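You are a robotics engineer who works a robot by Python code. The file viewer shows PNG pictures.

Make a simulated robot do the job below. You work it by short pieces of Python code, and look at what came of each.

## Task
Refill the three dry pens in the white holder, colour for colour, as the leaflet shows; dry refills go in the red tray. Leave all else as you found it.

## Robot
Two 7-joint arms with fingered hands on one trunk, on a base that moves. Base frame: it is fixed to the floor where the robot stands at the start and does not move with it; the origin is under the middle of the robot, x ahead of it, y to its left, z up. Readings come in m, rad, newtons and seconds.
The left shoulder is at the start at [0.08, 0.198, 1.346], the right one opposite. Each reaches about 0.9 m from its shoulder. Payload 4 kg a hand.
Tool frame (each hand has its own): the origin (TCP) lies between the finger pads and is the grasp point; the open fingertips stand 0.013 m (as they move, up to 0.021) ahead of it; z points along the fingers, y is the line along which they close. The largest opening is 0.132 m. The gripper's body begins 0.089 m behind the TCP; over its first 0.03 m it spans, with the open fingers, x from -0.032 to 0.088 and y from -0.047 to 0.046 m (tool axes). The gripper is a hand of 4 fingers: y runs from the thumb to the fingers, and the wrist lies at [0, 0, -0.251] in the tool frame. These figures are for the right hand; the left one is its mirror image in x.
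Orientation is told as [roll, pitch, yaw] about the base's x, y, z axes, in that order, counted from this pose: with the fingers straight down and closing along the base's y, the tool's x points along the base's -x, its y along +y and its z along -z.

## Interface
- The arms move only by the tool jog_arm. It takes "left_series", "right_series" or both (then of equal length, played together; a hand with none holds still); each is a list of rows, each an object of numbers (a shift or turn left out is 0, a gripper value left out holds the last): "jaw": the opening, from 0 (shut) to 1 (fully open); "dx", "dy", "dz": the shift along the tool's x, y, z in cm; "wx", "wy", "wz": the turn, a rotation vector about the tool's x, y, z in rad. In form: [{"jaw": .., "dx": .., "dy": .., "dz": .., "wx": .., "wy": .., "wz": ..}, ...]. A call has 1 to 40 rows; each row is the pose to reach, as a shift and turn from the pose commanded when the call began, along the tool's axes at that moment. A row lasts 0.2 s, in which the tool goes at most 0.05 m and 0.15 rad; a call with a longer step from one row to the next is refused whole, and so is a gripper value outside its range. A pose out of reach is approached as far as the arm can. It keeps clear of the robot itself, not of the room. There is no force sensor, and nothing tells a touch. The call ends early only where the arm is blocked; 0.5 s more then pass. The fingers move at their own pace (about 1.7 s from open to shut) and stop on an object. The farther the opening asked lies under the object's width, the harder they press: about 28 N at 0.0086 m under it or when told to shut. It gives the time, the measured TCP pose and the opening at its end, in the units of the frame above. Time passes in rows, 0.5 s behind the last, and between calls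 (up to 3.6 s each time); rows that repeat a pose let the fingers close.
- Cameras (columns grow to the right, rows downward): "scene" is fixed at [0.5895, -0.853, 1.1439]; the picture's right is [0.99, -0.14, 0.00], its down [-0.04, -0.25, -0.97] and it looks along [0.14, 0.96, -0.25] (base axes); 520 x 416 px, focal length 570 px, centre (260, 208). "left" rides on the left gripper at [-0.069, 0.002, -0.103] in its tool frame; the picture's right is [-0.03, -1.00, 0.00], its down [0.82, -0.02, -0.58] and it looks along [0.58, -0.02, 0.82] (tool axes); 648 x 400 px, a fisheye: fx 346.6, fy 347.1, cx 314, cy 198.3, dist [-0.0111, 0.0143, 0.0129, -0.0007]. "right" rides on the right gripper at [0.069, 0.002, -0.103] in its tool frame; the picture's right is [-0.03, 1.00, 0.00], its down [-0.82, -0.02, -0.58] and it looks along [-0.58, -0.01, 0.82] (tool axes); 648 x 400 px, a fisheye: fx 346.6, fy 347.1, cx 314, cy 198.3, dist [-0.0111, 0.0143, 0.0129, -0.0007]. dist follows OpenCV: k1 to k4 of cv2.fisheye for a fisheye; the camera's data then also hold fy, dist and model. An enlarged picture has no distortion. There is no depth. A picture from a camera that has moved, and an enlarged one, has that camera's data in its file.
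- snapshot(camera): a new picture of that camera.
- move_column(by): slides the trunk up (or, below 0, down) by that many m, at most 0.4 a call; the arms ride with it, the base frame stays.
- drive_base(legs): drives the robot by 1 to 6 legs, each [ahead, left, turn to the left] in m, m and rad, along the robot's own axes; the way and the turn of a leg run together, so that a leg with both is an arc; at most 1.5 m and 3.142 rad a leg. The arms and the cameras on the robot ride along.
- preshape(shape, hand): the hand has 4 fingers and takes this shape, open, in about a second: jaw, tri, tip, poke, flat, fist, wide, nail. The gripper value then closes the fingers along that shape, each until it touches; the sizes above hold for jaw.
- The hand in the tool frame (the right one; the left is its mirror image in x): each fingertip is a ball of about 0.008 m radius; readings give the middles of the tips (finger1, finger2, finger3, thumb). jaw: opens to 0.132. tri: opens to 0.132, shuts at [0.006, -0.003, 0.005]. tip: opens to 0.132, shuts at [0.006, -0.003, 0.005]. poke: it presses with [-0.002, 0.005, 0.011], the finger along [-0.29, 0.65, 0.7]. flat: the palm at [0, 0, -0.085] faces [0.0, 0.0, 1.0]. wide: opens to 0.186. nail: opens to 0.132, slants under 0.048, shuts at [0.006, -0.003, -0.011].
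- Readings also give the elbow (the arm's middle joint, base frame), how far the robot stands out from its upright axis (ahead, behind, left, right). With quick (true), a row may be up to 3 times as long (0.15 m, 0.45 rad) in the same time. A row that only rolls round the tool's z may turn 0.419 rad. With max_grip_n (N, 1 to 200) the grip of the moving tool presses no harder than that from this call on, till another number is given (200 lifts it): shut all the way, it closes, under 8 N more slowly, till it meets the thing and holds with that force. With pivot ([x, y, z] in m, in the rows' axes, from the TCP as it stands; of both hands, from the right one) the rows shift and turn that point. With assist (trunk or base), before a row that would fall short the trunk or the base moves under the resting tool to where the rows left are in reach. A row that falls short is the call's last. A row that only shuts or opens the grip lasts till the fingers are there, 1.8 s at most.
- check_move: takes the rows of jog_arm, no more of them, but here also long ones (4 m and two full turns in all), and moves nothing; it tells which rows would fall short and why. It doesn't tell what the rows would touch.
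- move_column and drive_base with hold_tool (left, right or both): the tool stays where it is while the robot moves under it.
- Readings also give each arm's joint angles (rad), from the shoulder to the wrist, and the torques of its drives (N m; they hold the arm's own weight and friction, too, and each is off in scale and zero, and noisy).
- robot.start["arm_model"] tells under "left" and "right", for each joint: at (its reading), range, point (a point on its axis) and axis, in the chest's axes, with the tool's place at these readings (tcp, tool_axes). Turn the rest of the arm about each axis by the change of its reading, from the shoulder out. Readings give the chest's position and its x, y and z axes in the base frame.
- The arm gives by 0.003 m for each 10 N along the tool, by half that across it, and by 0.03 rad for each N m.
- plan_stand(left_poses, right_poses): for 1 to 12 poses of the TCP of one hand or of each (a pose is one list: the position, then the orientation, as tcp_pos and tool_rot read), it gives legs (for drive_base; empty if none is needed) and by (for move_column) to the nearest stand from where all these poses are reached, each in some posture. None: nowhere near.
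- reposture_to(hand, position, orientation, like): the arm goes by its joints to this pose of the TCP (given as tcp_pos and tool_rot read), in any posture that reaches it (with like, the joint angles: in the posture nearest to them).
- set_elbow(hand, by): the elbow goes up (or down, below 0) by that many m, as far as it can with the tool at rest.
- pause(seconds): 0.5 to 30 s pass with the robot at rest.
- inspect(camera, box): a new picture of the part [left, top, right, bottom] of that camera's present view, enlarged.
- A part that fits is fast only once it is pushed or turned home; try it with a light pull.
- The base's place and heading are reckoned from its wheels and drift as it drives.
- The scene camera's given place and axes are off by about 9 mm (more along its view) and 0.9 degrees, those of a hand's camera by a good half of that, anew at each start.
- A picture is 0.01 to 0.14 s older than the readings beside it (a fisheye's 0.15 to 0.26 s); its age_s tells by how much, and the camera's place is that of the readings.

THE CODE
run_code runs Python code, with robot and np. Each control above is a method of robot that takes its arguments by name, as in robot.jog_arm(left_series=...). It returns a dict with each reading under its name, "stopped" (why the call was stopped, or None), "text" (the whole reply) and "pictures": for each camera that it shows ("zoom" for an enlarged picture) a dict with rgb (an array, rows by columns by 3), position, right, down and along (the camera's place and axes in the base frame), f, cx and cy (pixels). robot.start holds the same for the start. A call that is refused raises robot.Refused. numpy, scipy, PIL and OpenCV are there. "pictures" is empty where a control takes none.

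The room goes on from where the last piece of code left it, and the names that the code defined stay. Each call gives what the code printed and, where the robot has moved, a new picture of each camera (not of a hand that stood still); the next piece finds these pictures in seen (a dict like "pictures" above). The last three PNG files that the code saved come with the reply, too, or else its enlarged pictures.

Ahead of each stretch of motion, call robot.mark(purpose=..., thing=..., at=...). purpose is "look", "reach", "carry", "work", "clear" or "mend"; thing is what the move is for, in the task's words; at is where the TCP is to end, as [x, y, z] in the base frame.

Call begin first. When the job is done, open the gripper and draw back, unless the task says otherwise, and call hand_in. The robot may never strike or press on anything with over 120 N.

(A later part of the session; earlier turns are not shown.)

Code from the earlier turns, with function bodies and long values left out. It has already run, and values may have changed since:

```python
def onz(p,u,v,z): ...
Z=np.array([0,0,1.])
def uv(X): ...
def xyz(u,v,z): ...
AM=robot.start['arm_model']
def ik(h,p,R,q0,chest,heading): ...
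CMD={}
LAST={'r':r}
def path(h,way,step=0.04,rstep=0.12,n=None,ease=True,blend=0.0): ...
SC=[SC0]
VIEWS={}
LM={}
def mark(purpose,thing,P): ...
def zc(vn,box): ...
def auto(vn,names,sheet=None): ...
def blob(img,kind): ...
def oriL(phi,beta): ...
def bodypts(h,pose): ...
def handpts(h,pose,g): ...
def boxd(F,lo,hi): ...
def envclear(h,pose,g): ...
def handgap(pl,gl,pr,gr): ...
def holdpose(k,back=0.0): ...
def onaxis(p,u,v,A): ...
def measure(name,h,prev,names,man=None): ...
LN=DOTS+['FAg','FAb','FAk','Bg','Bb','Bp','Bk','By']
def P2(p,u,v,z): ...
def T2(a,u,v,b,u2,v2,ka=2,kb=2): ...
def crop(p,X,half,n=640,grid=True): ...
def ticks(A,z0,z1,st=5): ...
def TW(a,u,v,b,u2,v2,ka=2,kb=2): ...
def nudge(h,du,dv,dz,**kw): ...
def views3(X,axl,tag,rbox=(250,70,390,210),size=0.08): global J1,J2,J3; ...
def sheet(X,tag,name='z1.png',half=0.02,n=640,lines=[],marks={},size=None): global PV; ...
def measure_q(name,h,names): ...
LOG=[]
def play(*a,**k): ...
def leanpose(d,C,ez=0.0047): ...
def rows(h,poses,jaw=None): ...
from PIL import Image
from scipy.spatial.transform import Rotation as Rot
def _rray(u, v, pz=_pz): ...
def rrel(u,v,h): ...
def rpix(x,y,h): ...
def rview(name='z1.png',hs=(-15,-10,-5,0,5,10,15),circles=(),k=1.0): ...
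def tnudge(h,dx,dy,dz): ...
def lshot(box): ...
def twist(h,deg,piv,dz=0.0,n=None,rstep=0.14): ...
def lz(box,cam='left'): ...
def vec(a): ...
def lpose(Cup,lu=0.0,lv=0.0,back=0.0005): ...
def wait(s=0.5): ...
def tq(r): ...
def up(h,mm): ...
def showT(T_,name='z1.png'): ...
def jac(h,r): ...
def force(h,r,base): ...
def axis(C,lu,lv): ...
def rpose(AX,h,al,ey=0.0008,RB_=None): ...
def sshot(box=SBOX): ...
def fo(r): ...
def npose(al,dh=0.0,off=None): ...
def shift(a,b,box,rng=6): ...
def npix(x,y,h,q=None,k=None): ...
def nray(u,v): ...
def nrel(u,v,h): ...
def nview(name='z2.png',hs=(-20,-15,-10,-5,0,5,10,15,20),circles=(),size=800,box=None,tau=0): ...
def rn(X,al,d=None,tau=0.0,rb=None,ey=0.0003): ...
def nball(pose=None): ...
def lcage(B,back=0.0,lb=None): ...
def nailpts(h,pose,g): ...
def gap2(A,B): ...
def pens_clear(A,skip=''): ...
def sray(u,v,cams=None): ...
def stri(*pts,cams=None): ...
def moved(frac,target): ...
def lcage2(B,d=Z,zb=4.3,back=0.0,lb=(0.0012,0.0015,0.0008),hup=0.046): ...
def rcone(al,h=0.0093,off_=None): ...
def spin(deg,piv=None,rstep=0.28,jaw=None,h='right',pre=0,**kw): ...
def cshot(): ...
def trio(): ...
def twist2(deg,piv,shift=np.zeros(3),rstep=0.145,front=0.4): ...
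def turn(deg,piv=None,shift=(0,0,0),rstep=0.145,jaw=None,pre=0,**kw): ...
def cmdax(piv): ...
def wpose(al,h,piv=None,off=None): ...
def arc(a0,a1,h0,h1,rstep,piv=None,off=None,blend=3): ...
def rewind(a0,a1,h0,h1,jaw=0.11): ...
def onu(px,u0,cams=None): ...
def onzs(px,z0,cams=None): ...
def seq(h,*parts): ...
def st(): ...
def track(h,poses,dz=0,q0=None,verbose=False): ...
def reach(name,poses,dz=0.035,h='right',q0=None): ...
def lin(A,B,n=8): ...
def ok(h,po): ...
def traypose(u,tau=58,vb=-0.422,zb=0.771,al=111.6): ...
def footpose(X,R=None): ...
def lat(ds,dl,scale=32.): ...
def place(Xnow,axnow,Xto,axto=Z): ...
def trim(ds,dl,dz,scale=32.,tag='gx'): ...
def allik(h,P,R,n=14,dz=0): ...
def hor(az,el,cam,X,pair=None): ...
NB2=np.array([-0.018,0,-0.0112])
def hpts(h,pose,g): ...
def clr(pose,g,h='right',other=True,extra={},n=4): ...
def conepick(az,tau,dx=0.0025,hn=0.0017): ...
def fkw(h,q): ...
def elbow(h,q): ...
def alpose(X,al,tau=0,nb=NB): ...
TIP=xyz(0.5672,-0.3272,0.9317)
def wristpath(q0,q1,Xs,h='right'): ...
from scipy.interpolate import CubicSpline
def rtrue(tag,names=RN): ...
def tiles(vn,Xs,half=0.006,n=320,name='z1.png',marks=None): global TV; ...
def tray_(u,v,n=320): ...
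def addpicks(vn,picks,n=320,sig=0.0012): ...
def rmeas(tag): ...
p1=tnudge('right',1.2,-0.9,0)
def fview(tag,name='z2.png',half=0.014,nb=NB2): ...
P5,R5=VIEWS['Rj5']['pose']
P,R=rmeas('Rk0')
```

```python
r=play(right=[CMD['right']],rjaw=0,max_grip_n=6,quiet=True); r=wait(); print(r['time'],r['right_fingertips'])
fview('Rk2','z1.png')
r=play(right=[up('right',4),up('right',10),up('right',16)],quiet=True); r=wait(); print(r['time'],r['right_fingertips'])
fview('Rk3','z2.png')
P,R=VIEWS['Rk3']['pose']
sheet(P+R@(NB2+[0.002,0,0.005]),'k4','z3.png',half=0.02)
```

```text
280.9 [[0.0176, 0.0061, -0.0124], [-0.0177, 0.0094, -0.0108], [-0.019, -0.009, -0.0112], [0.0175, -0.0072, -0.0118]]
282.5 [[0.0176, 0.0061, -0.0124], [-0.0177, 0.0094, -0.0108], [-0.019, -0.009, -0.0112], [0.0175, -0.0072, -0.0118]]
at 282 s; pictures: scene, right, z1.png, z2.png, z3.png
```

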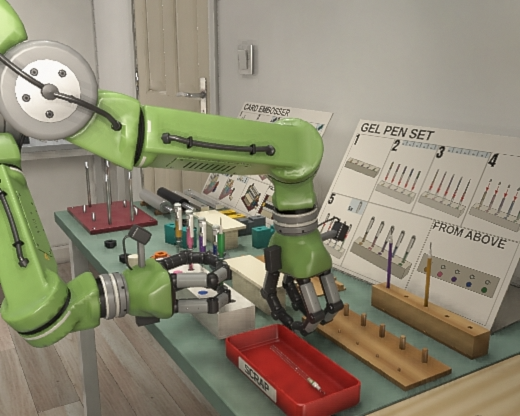

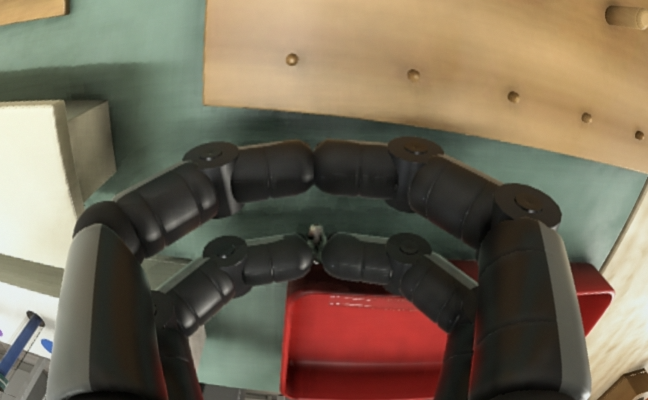

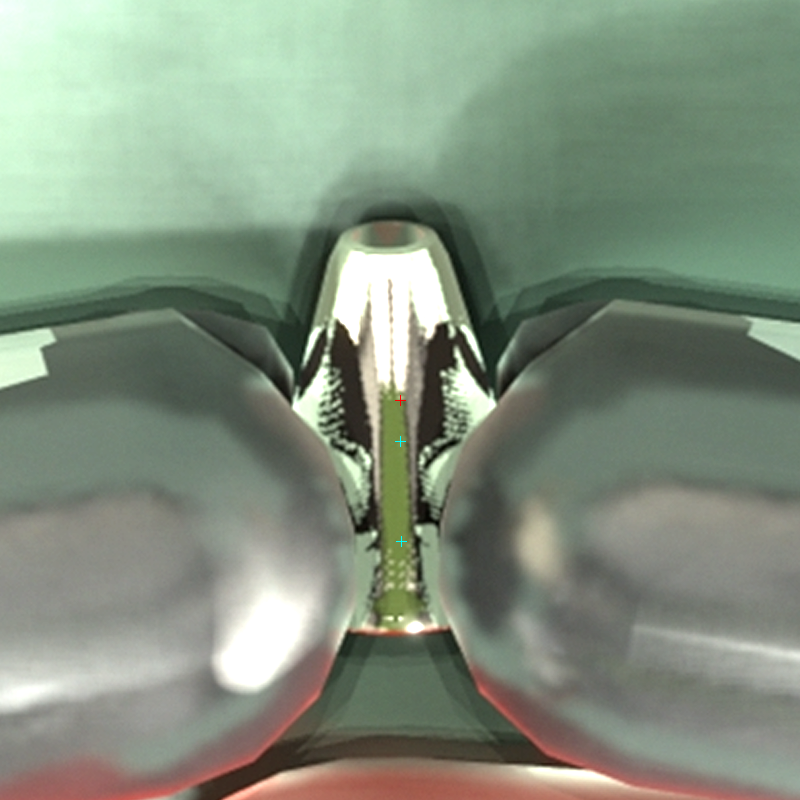

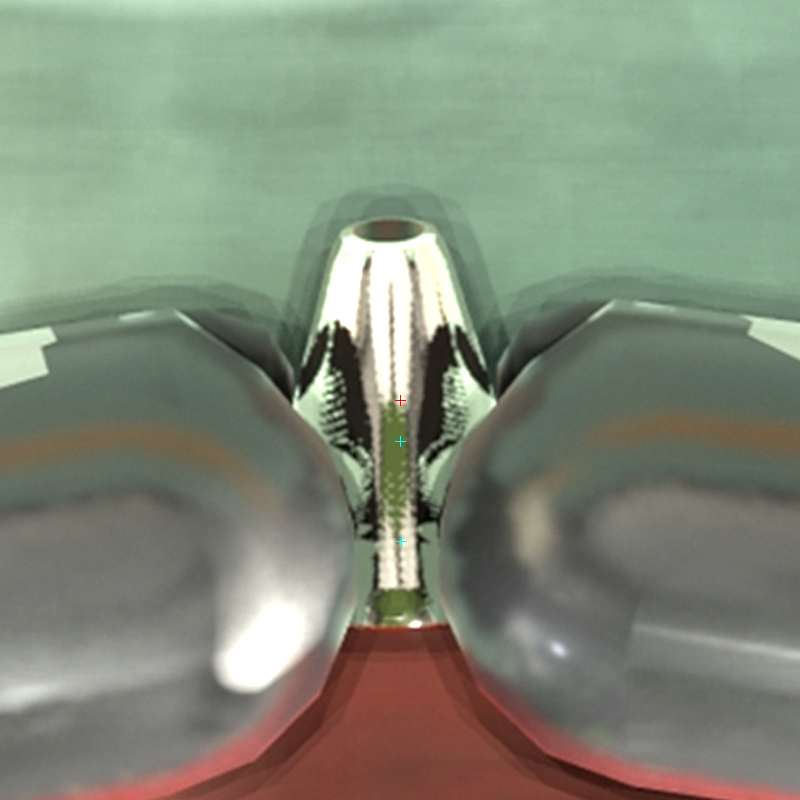

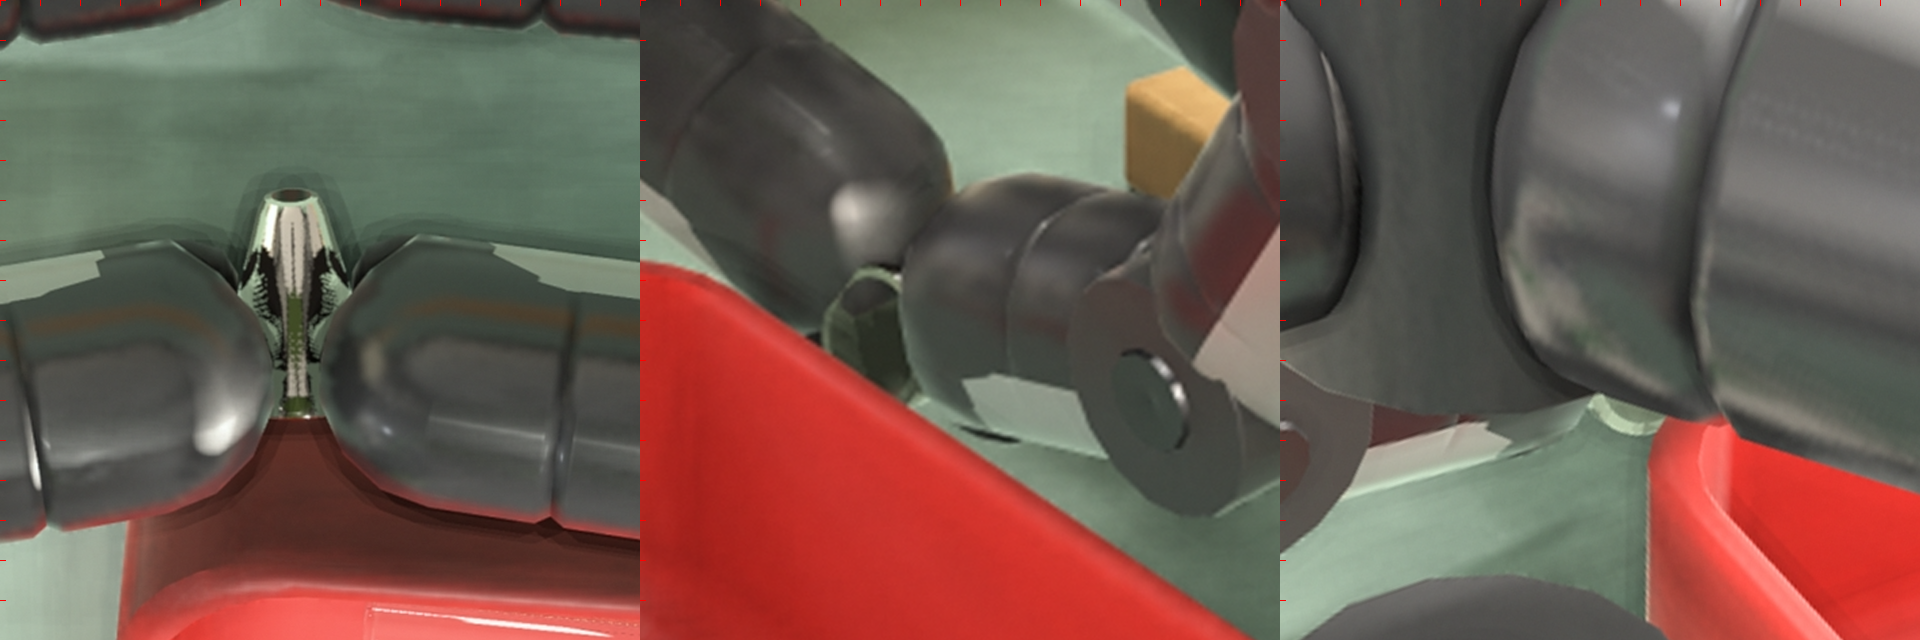

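```python
Xr=stri((296,381),(868,335))
Pc,Rc_=VIEWS['Rk4']['fit']; print('fit-cmd',uv(Pc-CMD['right'][0])*1000,'meas-cmd',uv(P-CMD['right'][0])*1000,'rim rel NB2 (fit)',(Rc_.T@(Xr-Pc)-NB2)*1000)
CRIM=NB2+np.array([-0.0044,0,0.0035]); CAX=np.array([np.cos(np.radians(22)),0,np.sin(np.radians(22))])
def levelpose(az,el,X,pt):
    R=hor(az,el,1,X)[1]; return (X-R@pt,R)
qn=st()[2]['right']
LIFT=(CMD['right'][0]+vec([0.015,-0.05,0.15]),CMD['right'][1])
up1=(CMD['right'][0]+vec([0.003,-0.008,0.05]),CMD['right'][1])
qlift=track('right',lin(CMD['right'],LIFT))[-1][0]
for az,el in ((70,12),(66,14)):
    LV=levelpose(az,el,TIP+0.008*Z,CRIM); LV0=(LV[0]+vec([0.06,-0.012,0.02]),LV[1])
    q1,e=ik('right',*LV0,np.array([0.66,-0.4,0.6,0.9,2.5,-2.4,0.37]),*st()[:2])
    cs=CubicSpline([0,0.5,1],[LIFT[0],xyz(0.82,-0.56,0.99),LV0[0]]); n=26
    qs=wristpath(qlift,q1,[cs((i+1)/n) for i in range(n)]); WP=[fkw('right',q) for q in qs]
    po=seq('right',([up1,LIFT],dict(step=0.03,blend=0.5)))+WP; po+=lin(WP[-1],LV,5)
    st_=[(np.linalg.norm(a[0]-b[0]),Rot.from_matrix(a[1].T@b[1]).magnitude()) for a,b in zip([CMD['right']]+po[:-1],po)]
    print(az,el,len(po),np.max(st_,0),q1.round(2),ok('right',po),clr(levelpose(az,el,TIP-0.008*Z,CRIM),0.012))
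```

```text
uvz [ 0.6324 -0.4074  0.7814] res [0.4, 0.4]
fit-cmd [0. 0. 0.] meas-cmd [-1.6096 -1.5406  0.6564] rim rel NB2 (fit) [-5.1338 -0.5736  3.8085]
70 12 37 [0.0395 0.1918] [ 0.57 -0.22  0.59  0.79  2.57 -2.39  0.53] every row is in reach {'other': 13.6, 'blue': 47.6, 'tray': 75.5, 'pens': 91.2}
66 14 37 [0.0395 0.1801] [ 0.57 -0.26  0.59  0.81  2.57 -2.32  0.46] every row is in reach {'other': 10.3, 'blue': 46.8, 'tray': 75.1, 'table': 86.1}
at 282 s; pictures: scene
```

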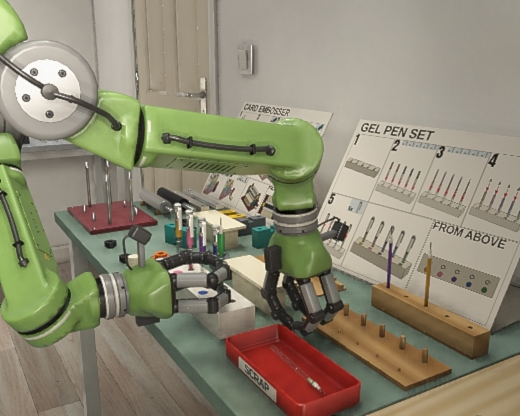

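```python
CRIM=NB2+np.array([-0.0046,0,0.0036])
az,el=70,12
LV=levelpose(az,el,TIP+0.016*Z,CRIM); LV0=(LV[0]+vec([0.06,-0.012,0.018]),LV[1])
q1,e=ik('right',*LV0,np.array([0.66,-0.4,0.6,0.9,2.5,-2.4,0.37]),*st()[:2])
cs=CubicSpline([0,0.5,1],[LIFT[0],xyz(0.82,-0.56,0.99),LV0[0]]); n=26
qs=wristpath(qlift,q1,[cs((i+1)/n) for i in range(n)]); WP=[fkw('right',q) for q in qs]
WP[-1]=LV0
po=path('right',[up1,LIFT]+WP+[(LV[0]+vec([0.015,-0.003,0.012]),LV[1]),LV],step=0.04,rstep=0.16,n=40,blend=0.3)
st_=[(np.linalg.norm(a[0]-b[0]),Rot.from_matrix(a[1].T@b[1]).magnitude()) for a,b in zip([CMD['right']]+po[:-1],po)]
txt=ok('right',po); print(np.max(st_,0),txt)
worst={}
for p in po:
    for k,v in clr(p,0.004,n=3).items(): worst[k]=min(worst.get(k,999),v)
print(worst)
if txt.startswith('every'):
    mark('mend','fallen cone of the green pen',levelpose(az,el,TIP-0.006*Z,CRIM)[0])
    r=play(right=po,quiet=True,quick=True); r=wait(); fo(r); print(r['stopped'],r['right_joint angles'],r['right_fingertips'])
    fview('Rk5','z2.png')
    sheet(TIP+0.008*Z,'k6','z1.png',half=0.03)
    P,R=VIEWS['Rk5']['pose']; print('meas-cmd',uv(P-CMD['right'][0])*1000)
```

```text
[0.0302 0.1283] every row is in reach
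{'tray': 7.2, 'plate': 13.9, 'holder': 15.8, 'other': 25.5, 'blue': 61.3, 'refills': 74.9, 'pegs': 150.1, 'rack': 150.7, 'table': 111.0, 'pens': 105.1}
291.5 L [-0.   0.3 -0.1] R [0.2 0.4 3.2] j7 0.21 gap 0.0001 [0.0174, 0.0054, -0.0119] [0.0182, -0.0062, -0.0122]
None [0.663, -0.503, 0.977, 0.532, 2.628, -2.583, 0.518] [[0.0174, 0.0054, -0.0119], [-0.0179, 0.0065, -0.0121], [-0.018, -0.0056, -0.0127], [0.0182, -0.0062, -0.0122]]
meas-cmd [-0.4391 -2.3106  0.2137]
at 291 s; pictures: scene, right, z2.png, z1.png
```

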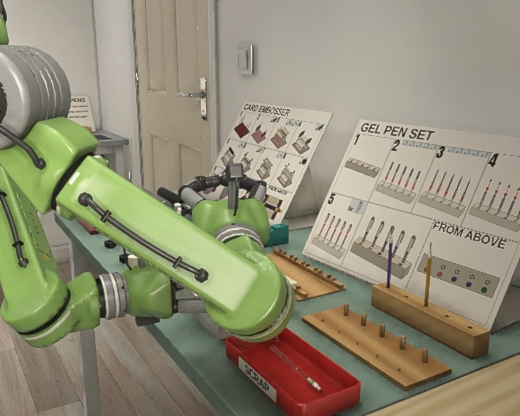

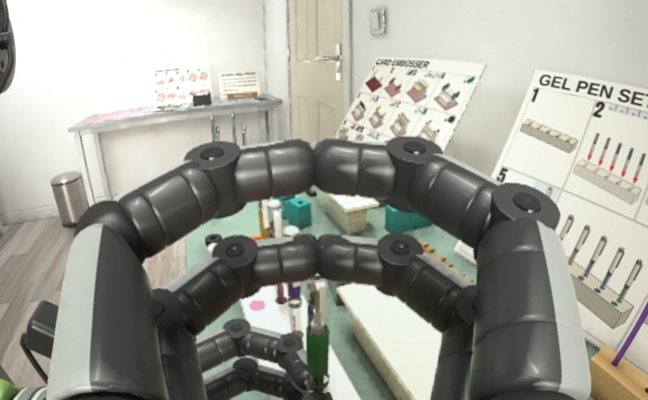

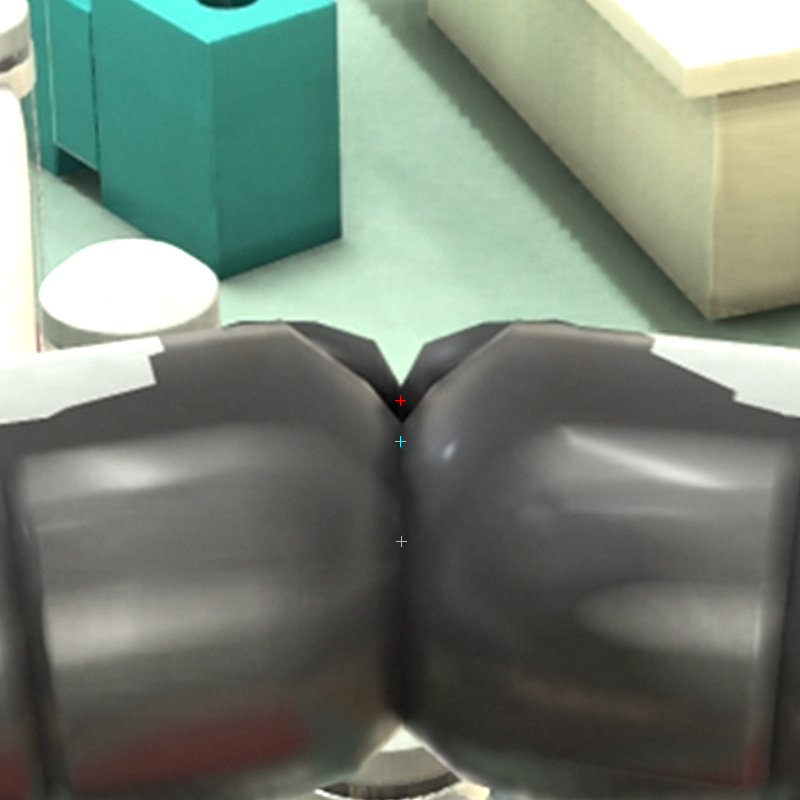

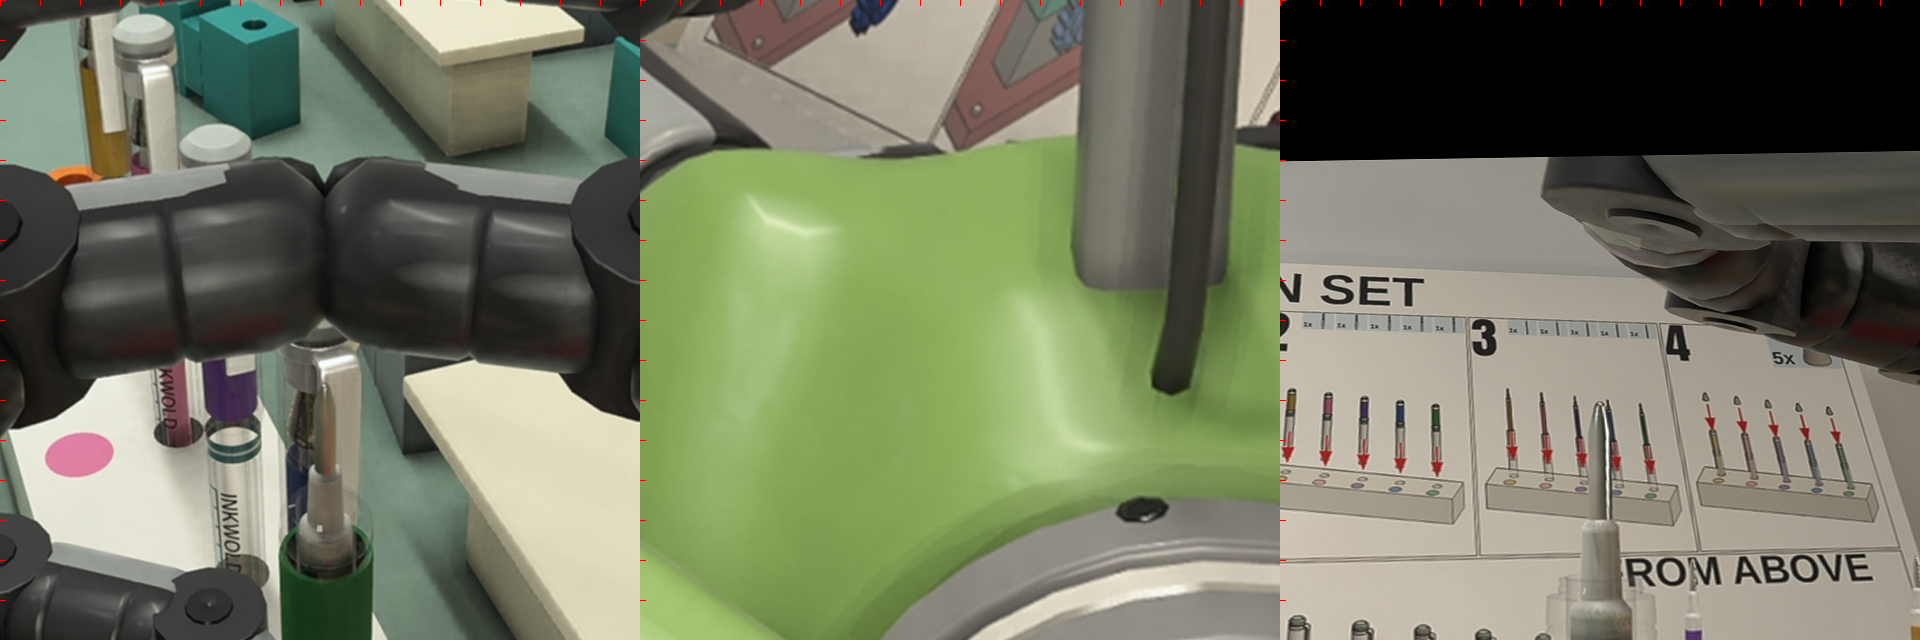

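```python
def grab(cam,box,sz=None):
    a=robot.inspect(camera=cam,box=box)['pictures']['zoom']['rgb']
    return a
a=[grab('scene',b) for b in ([280,240,420,352],[380,280,520,392],[220,304,360,416],[340,304,480,416])]
Image.fromarray(np.vstack([np.hstack(a[:2]),np.hstack(a[2:])])).resize((1560,1248),Image.LANCZOS).save('z1.png')
a=[grab('left',b) for b in ([340,90,500,250],[470,90,640,260],[340,230,510,400])]
Image.fromarray(np.hstack(a)).save('z2.png')
a=[grab('right',b) for b in ([330,230,500,400],[470,230,640,400],[150,230,320,400])]
Image.fromarray(np.hstack(a)).save('z3.png')
```

```text
at 291 s; pictures: z1.png, z2.png, z3.png
```

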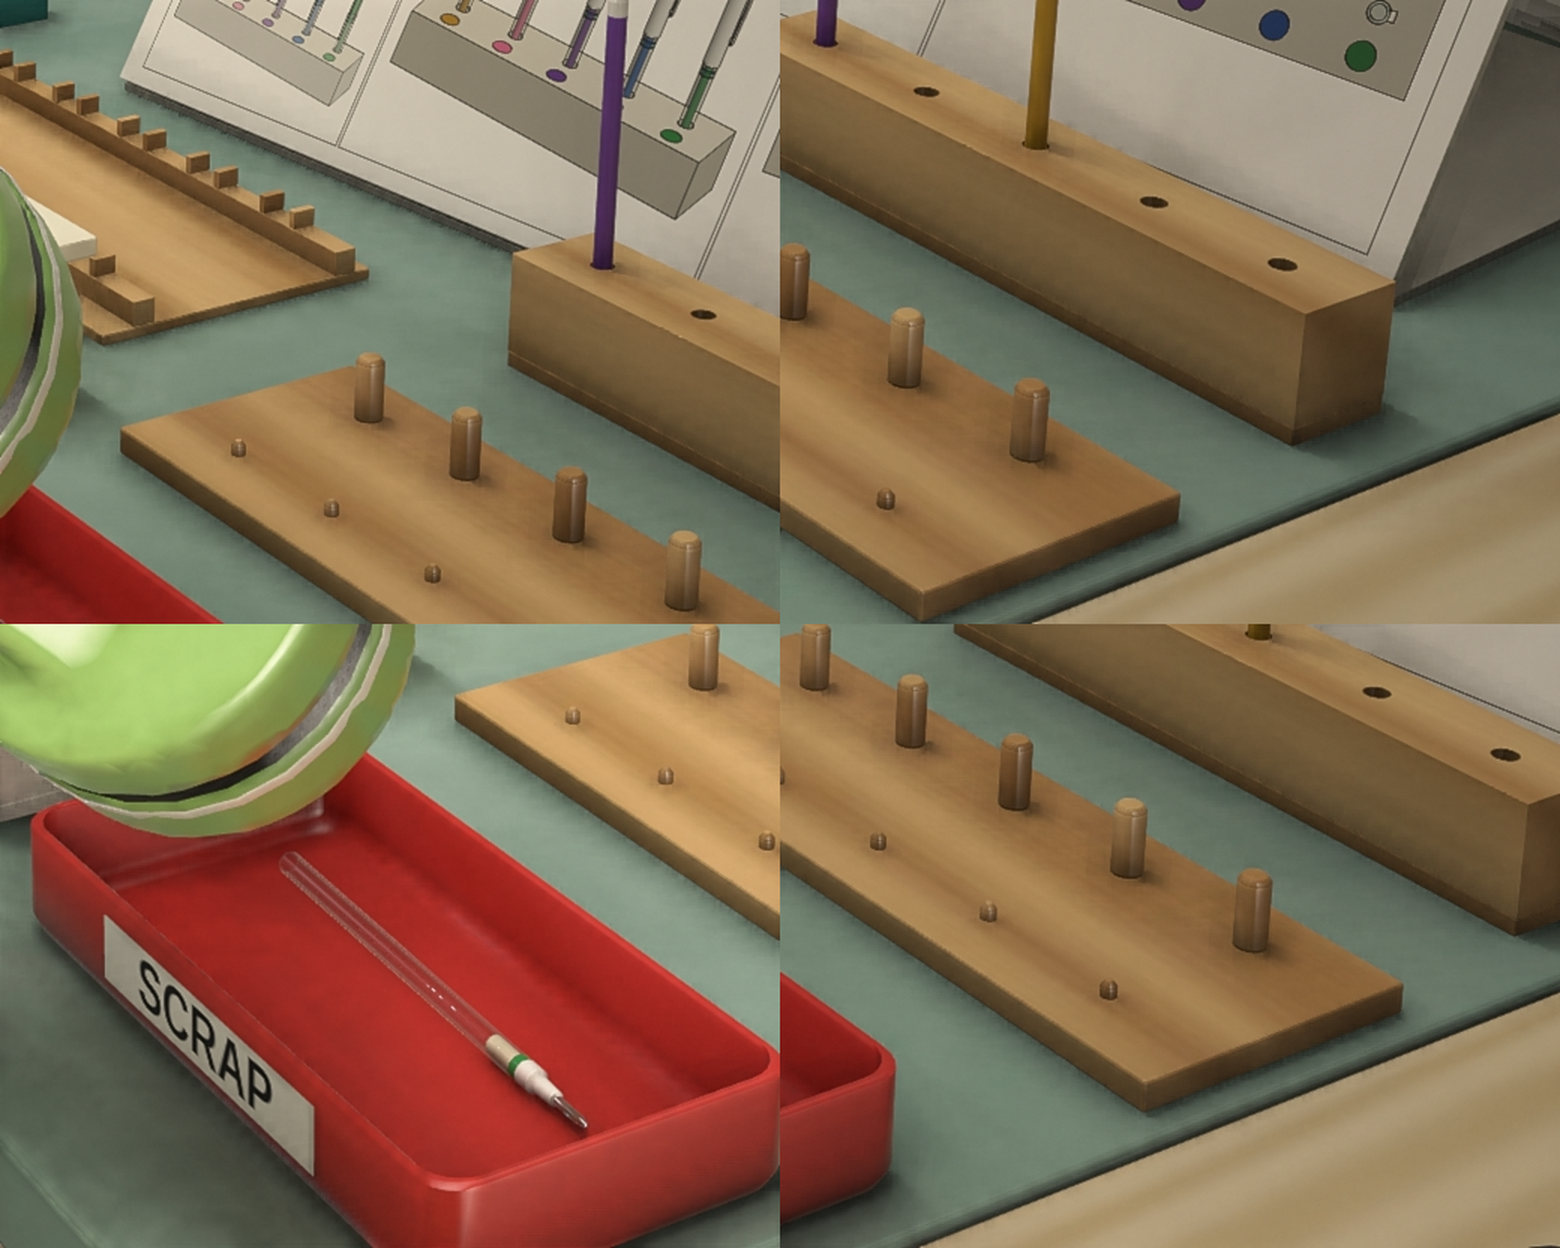

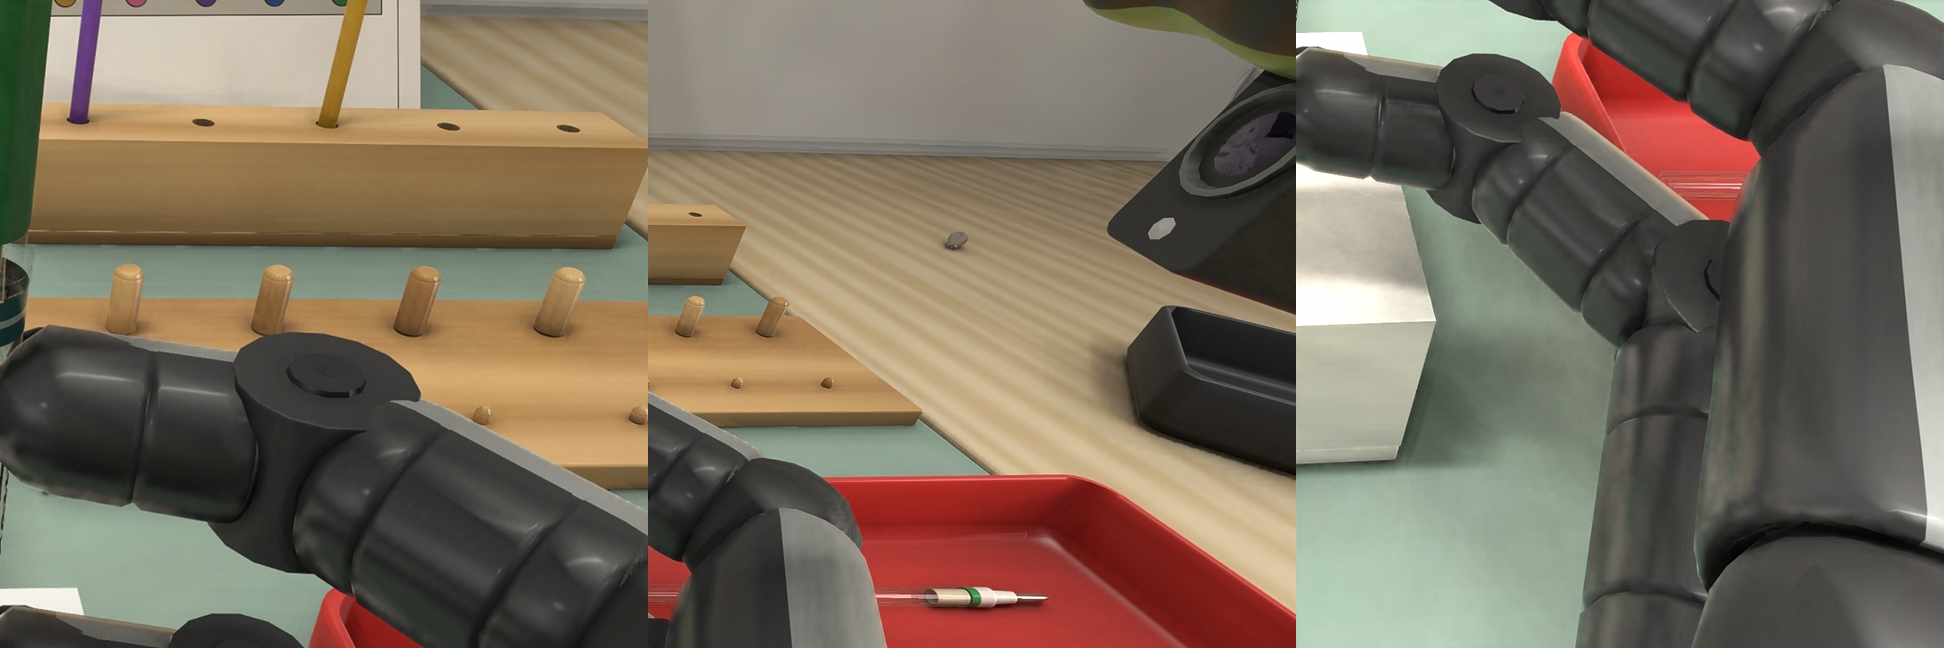

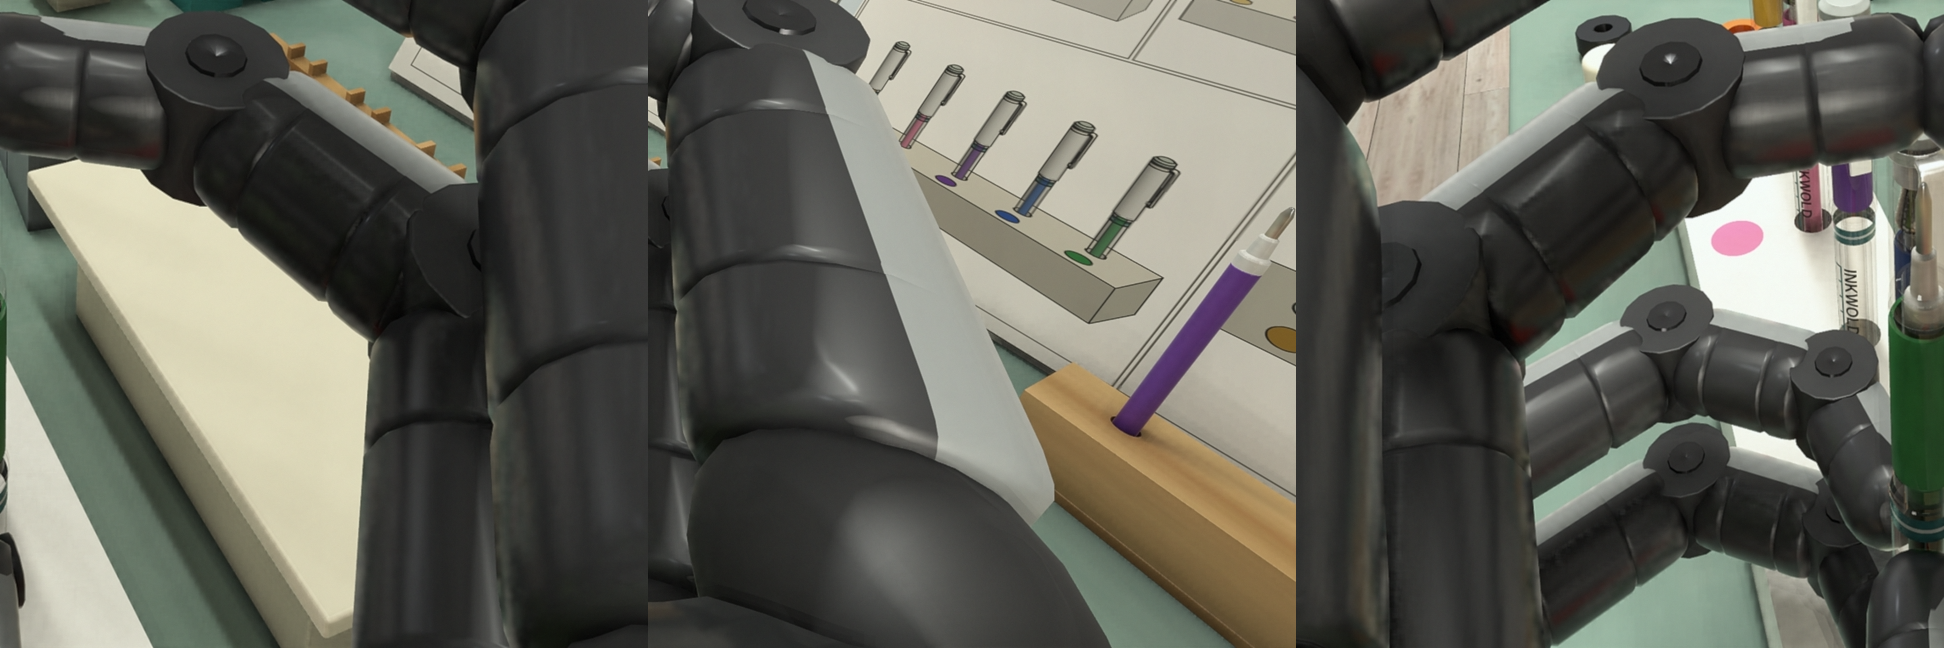

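```python
measure_q('Lk7','left',LN); VIEWS['Lk7']['use']=False
p=zc('Lk7',[540,143,562,165]); Image.fromarray(p['rgb']).save('z1.png')
for z0 in (0.765,0.76,0.755): print(z0,uv(onz(p,324,324,z0)))
p2=zc('Lk7',[470,90,648,260]); Image.fromarray(p2['rgb']).resize((1296,1296),Image.LANCZOS).save('z2.png')
print(uv(SC[0][0]))
```

```text
0.765 [ 0.7987 -0.6587  0.765 ]
0.76 [ 0.8089 -0.6693  0.76  ]
0.755 [ 0.819 -0.68   0.755]
[ 0.2288 -1.011   1.1434]
at 291 s; pictures: z1.png, z2.png
```

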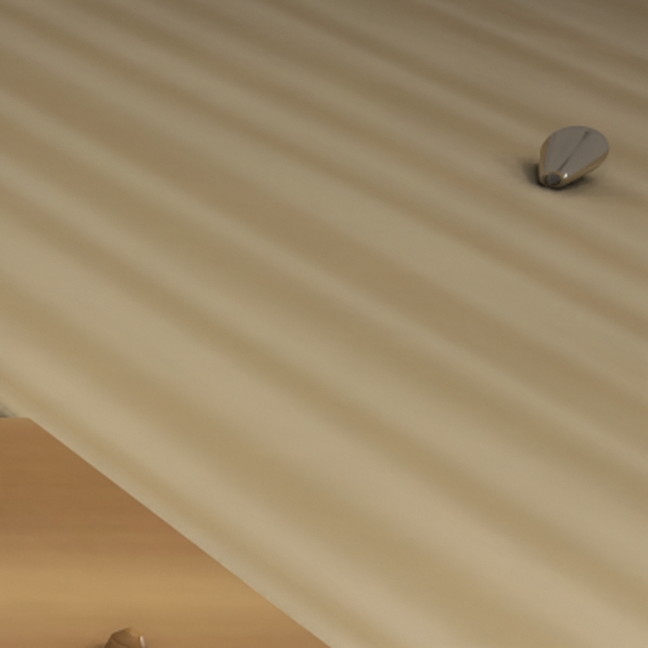

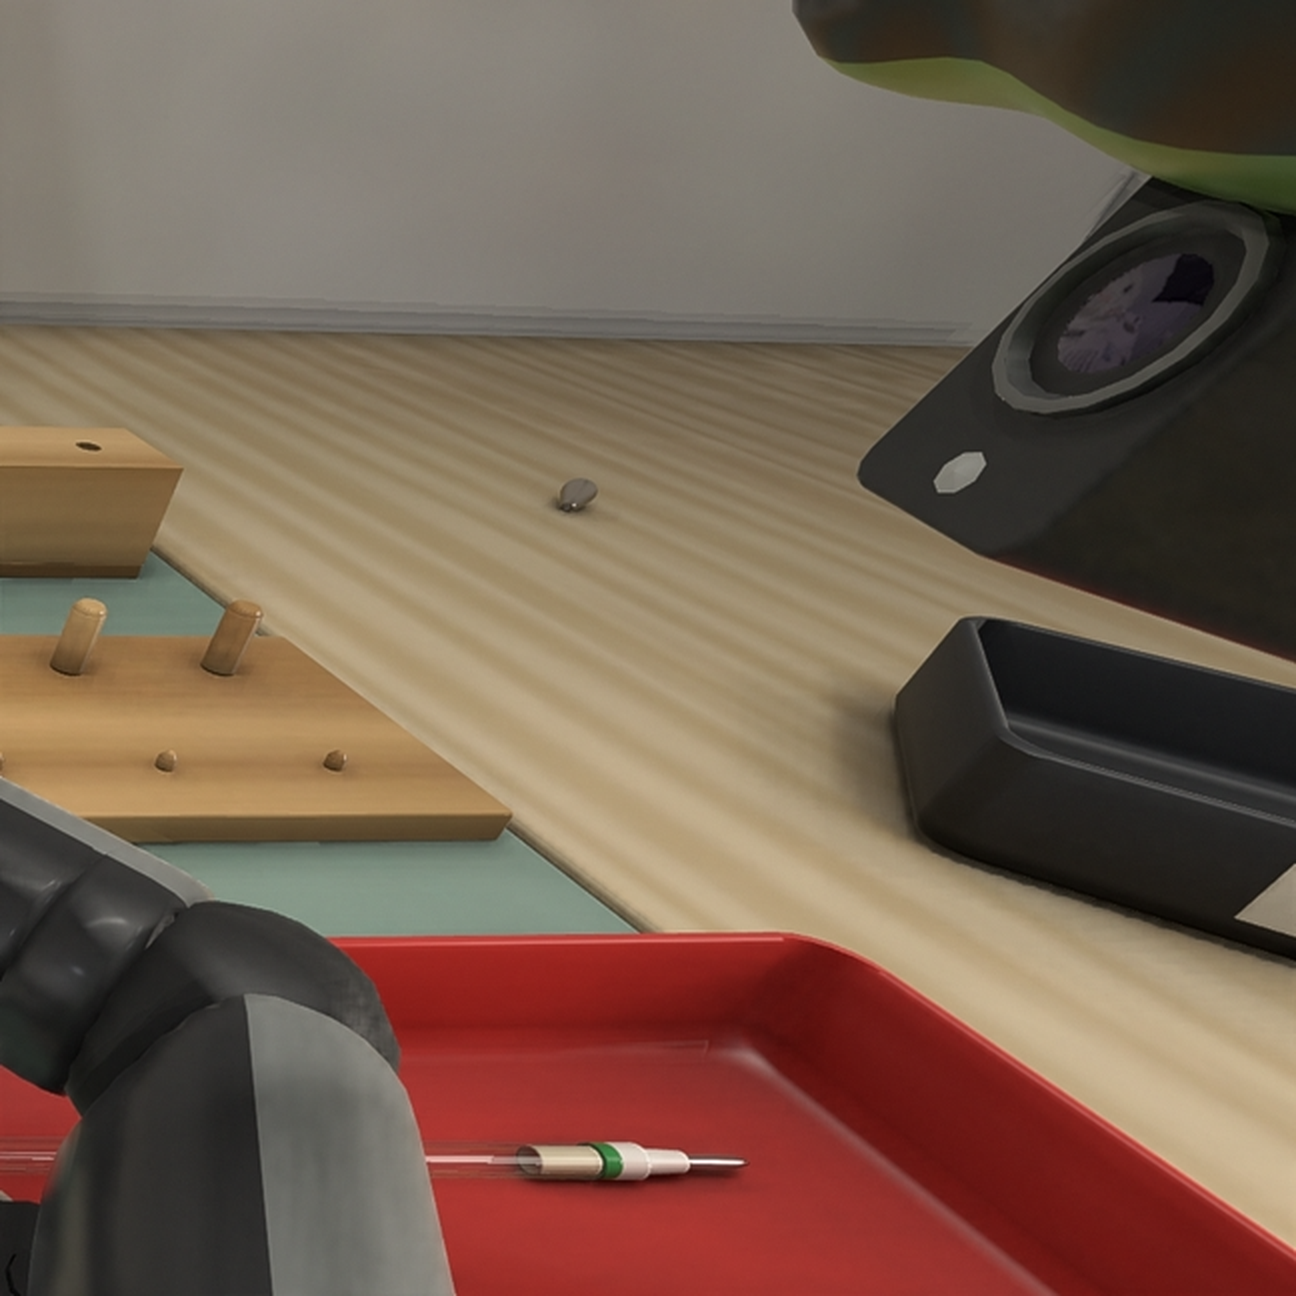

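```python
for z0 in (0.7655,):
    print('rim',uv(onz(p,579,152,z0)),'tip',uv(onz(p,552,180,z0-0.0027)))
Cq=onz(p,579,152,0.7655)
print('size check', 58/p['f']*np.linalg.norm(Cq-p['position'])*1000)
lo,hi=np.array(AM['right']['range']).T
def branches(name,P,R,n=12):
    best={}
    for q in allik('right',P,R,n):
        k=(np.sign(q[5]),np.sign(q[4])); m=np.minimum(q-lo,hi-q)[:6].min()
        if k not in best or m>best[k][0]: best[k]=(m,q)
    print(name,[(round(float(m),2),np.round(q,2).tolist()) for m,q in best.values()])
for al in (150,330): branches('cone%d'%al,*alpose(Cq+0.004*Z,al))
for al in (30,111,200): branches('work%d'%al,*alpose(xyz(0.567,-0.327,0.925),al))
branches('top',*alpose(xyz(0.567,-0.327,1.04),48))
branches('rack',*alpose(xyz(0.8254,-0.3936,0.88),48))
branches('cap',*alpose(xyz(0.70,-0.17,0.772),130))
branches('tray',*traypose(0.59,55))
```

```text
rim [ 0.8701 -0.7648  0.7655] tip [ 0.8632 -0.7551  0.7628]
size check 14.960341182609508
cone150 []
cone330 []
work30 [(0.51, [-0.23, -0.65, 1.14, 1.31, 2.32, 2.27, 0.81]), (0.5, [-0.23, -0.65, 1.15, 1.31, 0.82, -2.27, -0.69])]
work111 [(0.48, [-0.29, -0.59, 0.95, 1.5, 0.9, -2.38, -1.97]), (0.47, [-0.29, -0.68, 1.11, 1.39, 2.31, 2.29, -0.56])]
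work200 [(0.31, [-0.25, -0.84, 1.24, 1.37, 2.36, 2.21, -2.1]), (0.38, [-0.25, -0.57, 0.78, 1.7, 0.97, -2.48, 2.79])]
top [(0.0, [-0.25, -0.85, 1.66, 1.17, 2.07, 2.61, 0.26]), (0.11, [-0.25, -0.78, 1.55, 1.25, 1.19, -2.74, -0.62])]
rack [(0.53, [-0.03, 0.77, 0.08, 0.61, 0.54, -1.76, -1.48]), (0.28, [-0.03, 0.82, -0.05, 0.71, 2.59, 1.79, 0.56])]
cap [(0.53, [-0.54, 0.46, 0.08, 0.8, 0.48, -1.6, -2.48]), (0.2, [-0.54, 0.51, -0.03, 0.87, 2.66, 1.61, -0.29])]
tray [(0.1, [0.77, 0.22, 0.45, 0.6, 2.77, 2.58, -1.81]), (0.33, [0.77, 0.19, 0.64, 0.36, 1.6, -2.45, -3.0])]
at 291 s; pictures: none, as the robot has not moved
```

```python
names=[k for k,v in globals().items() if callable(v) and getattr(v,'__module__',None) in (None,'__main__') and not k.startswith('_')]
print(names)
print(CMD)
print(LM.keys())
for c in ['scene','left','right']:
    r=robot.snapshot(camera=c)
    from PIL import Image
    Image.fromarray(r['pictures'][c]['rgb']).save(f'/tmp/s_{c}.png')
print(r['text'][:3000])
```

```text
['zoom', 'ray', 'proj', 'tri', 'onz', 'zoomup', 'uv', 'xyz', 'RR', 'RPY', 'Ryaw', 'fk', 'ik', 'meas', 'sync', 'path', 'rows', 'status', 'play', 'check', 'totool', 'onx', 'lz', 'nominal_mount', 'newview', 'campose', 'cal', 'fullcam', 'nrm', 'look', 'patch', 'blob', 'addobs', 'addtips', 'BA', 'ori', 'pp_', 'pinch', 'fingers', 'clearance', 'mark', 'draw', 'tipsw', 'zc', 'setbias', 'aim', 'pnp', 'cview', 'auto', 'oriL', 'bodypts', 'handpts', 'boxd', 'envclear', 'handgap', 'holdpose', 'onaxis', 'measure', 'pax', 'P2', 'T2', 'crop', 'ticks', 'TW', 'nudge', 'views3', 'sheet', 'measure_q', 'leanpose', 'up', 'rrel', 'rpix', 'rview', 'tnudge', 'lshot', 'twist', 'vec', 'lpose', 'wait', 'tq', 'trio', 'showT', 'jac', 'force', 'axis', 'rpose', 'sshot', 'fo', 'npose', 'shift', 'npix', 'nray', 'nrel',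 'nview', 'rn', 'nball', 'lcage', 'nailpts', 'gap2', 'pens_clear', 'sray', 'stri', 'moved', 'lcage2', 'rcone', 'spin', 'cshot', 'turn', 'twist2', 'cmdax', 'wpose', 'arc', 'rewind', 'onu', 'onzs', 'seq', 'traypose', 'st', 'track', 'reach', 'lin', 'ok', 'footpose', 'lat', 'place', 'trim', 'allik', 'hor', 'hpts', 'clr', 'conepick', 'fkw', 'elbow', 'alpose', 'wristpath', 'rtrue', 'tiles', 'tray_', 'addpicks', 'rmeas', 'fview', 'levelpose', 'grab', 'branches']
{'left': (array([ 0.6556, -0.0945,  0.8449]), array([[-0.0006, -0.3025,  0.9531],
       [-0.0167,  0.953 ,  0.3025],
       [-0.9999, -0.0157, -0.0056]])), 'right': (array([ 0.6478, -0.0926,  0.9714]), array([[ 0.0058,  0.9996, -0.0275],
       [-0.2078,  0.0281,  0.9778],
       [ 0.9781, -0.    ,  0.2079]]))}
dict_keys(['dotg', 'dotb', 'dotp', 'dotk', 'doty', 'r4', 'r5', 'FAk', 'FAp', 'FAb', 'FAg', 'ry', 'By', 'Bk', 'Bp', 'Bg', 'tp', 'tg', 'holeg', 'holeb', 'holep', 'holek', 'holey', 'topg', 'topb', 'topp', 'topk', 'topy', 'cFR', 'cBR', 'cFRb', 'cFL', 'gear', 'rp', 'rg', 'ty', 'peg1', 'peg5', 'pin1', 'pin2', 'pin5', 'gr1', 'gr2', 'teal', 'w2', 'Bb', 'cBL', 'w1', 'peg2', 'peg3', 'pin3', 'bc', 'bc1', 'pin1b', 'pin2b', 'pin3b', 'pin5b'])
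taken
at 291 s; pictures: s_scene.png, s_left.png, s_right.png
```

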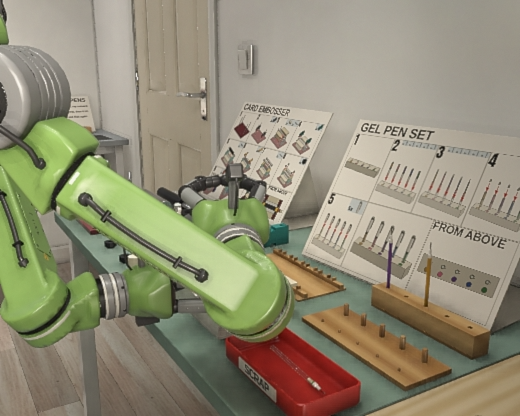

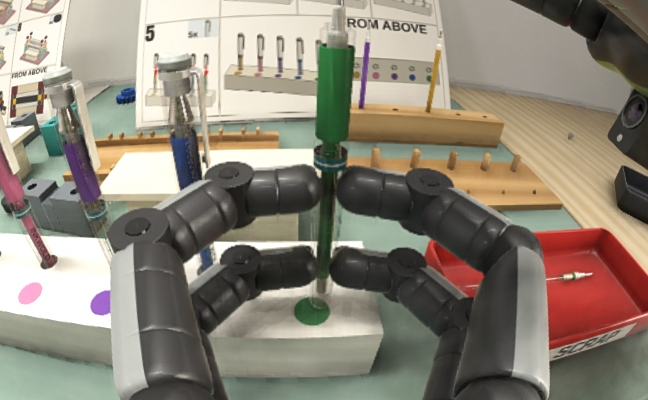

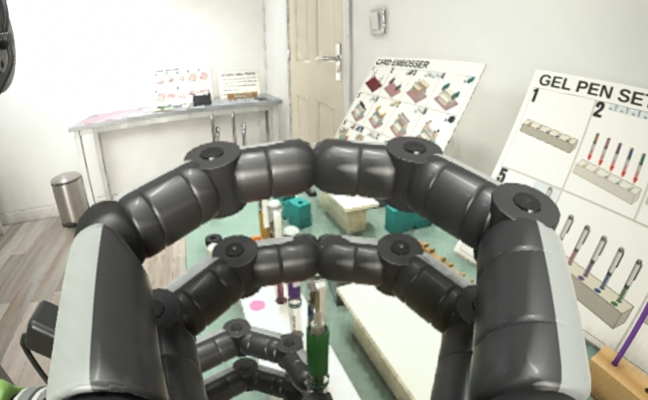

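```python
r=robot.inspect(camera='left',box=[440,60,648,260]); pz=r['pictures']['zoom']
Image.fromarray(pz['rgb']).resize((pz['rgb'].shape[1]*2,pz['rgb'].shape[0]*2),Image.LANCZOS).save('z1.png')
r=robot.inspect(camera='left',box=[555,121,585,151]); pz2=r['pictures']['zoom']
Image.fromarray(pz2['rgb']).save('z2.png')
r=robot.inspect(camera='scene',box=[380,290,520,416]); pz3=r['pictures']['zoom']
Image.fromarray(pz3['rgb']).save('z3.png')
for p_ in (pz,pz2,pz3): print({k:(v if k!='rgb' else v.shape) for k,v in p_.items()})
print(LAST.keys() if isinstance(LAST,dict) else type(LAST))
print({k:v for k,v in LOG[-1].items()})
```

```text
{'position': array([ 0.5556, -0.1227,  0.9132]), 'right': array([ 0.3029, -0.9523,  0.0394]), 'down': array([-0.54  , -0.2055, -0.8162]), 'along': array([ 0.7853,  0.2259, -0.5765]), 'f': 570.4, 'cx': -218.3, 'cy': 427.7, 'age_s': 0.225, 'rgb': (648, 648, 3)}
{'position': array([ 0.5556, -0.1227,  0.9132]), 'right': array([ 0.3029, -0.9523,  0.0394]), 'down': array([-0.54  , -0.2055, -0.8162]), 'along': array([ 0.7853,  0.2259, -0.5765]), 'f': 2417.3, 'cx': -1916.6, 'cy': 871.4, 'age_s': 0.225, 'rgb': (648, 648, 3)}
{'position': array([ 0.5895, -0.853 ,  1.1439]), 'right': array([ 0.9897, -0.1435,  0.    ]), 'down': array([-0.0365, -0.2518, -0.9671]), 'along': array([ 0.1387,  0.9571, -0.2544]), 'f': 1880.3, 'cx': -338.4, 'cy': -270.7, 'age_s': 0.095, 'rgb': (416, 520, 3)}
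dict_keys(['r'])
{'stopped': None, 'time': 291.5, 'left_tcp_pos': [0.6547, -0.093, 0.8457], 'left_tool_rot': [-1.561, -1.556, 1.867], 'left_finger_gap': 0.0056, 'left_shape': 'nail', 'left_fingertips': [[-0.0178, 0.0101, -0.0116], [0.0182, 0.0103, -0.0122], [0.0175, -0.0092, -0.0123], [-0.0186, -0.0105, -0.012]], 'left_joint angles': [-1.428, 0.29, -0.115, 0.681, 0.922, 1.716, 0.215], 'left_joint torques': [0.27, 8.87, 5.28, 3.75, -0.53, 0.01, 0.03], 'left_elbow': [0.3152, 0.012, 1.0733], 'right_tcp_pos': [0.6482, -0.0949, 0.9716], 'right_tool_rot': [3.122, 1.355, 1.576], 'right_finger_gap': 0.0001, 'right_shape': 'nail', 'right_fingertips': [[0.0174, 0.0054, -0.0119], [-0.0179, 0.0065, -0.0121], [-0.018, -0.0056, -0.0127], [0.0182, -0.0062, -0.0122]], 'right_joint angles': [0.663, -0.503, 0.977, 0.532, 2.628, -2.583, 0.518], 'right_joint torques': [0.9, 3.06, 7.7, 3.42, 0.87, 0.52, 0.21], 'right_elbow': [0.4238, -0.268, 1.1108], 'trunk travel left (down, up)': [-0.801, 0.039], 'robot x, y, heading': [0.2551, -0.0994, 0.354], 'stands out': [0.418, 0.275, 0.275, 0.424], 'chest position': [0.2574, -0.1016, 1.393], 'chest axes': [[0.9384, 0.3456, -0.0007], [-0.3456, 0.9384, 0.0011], [0.001, -0.0008, 1.0]]}
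at 291 s; pictures: z1.png, z2.png, z3.png
```

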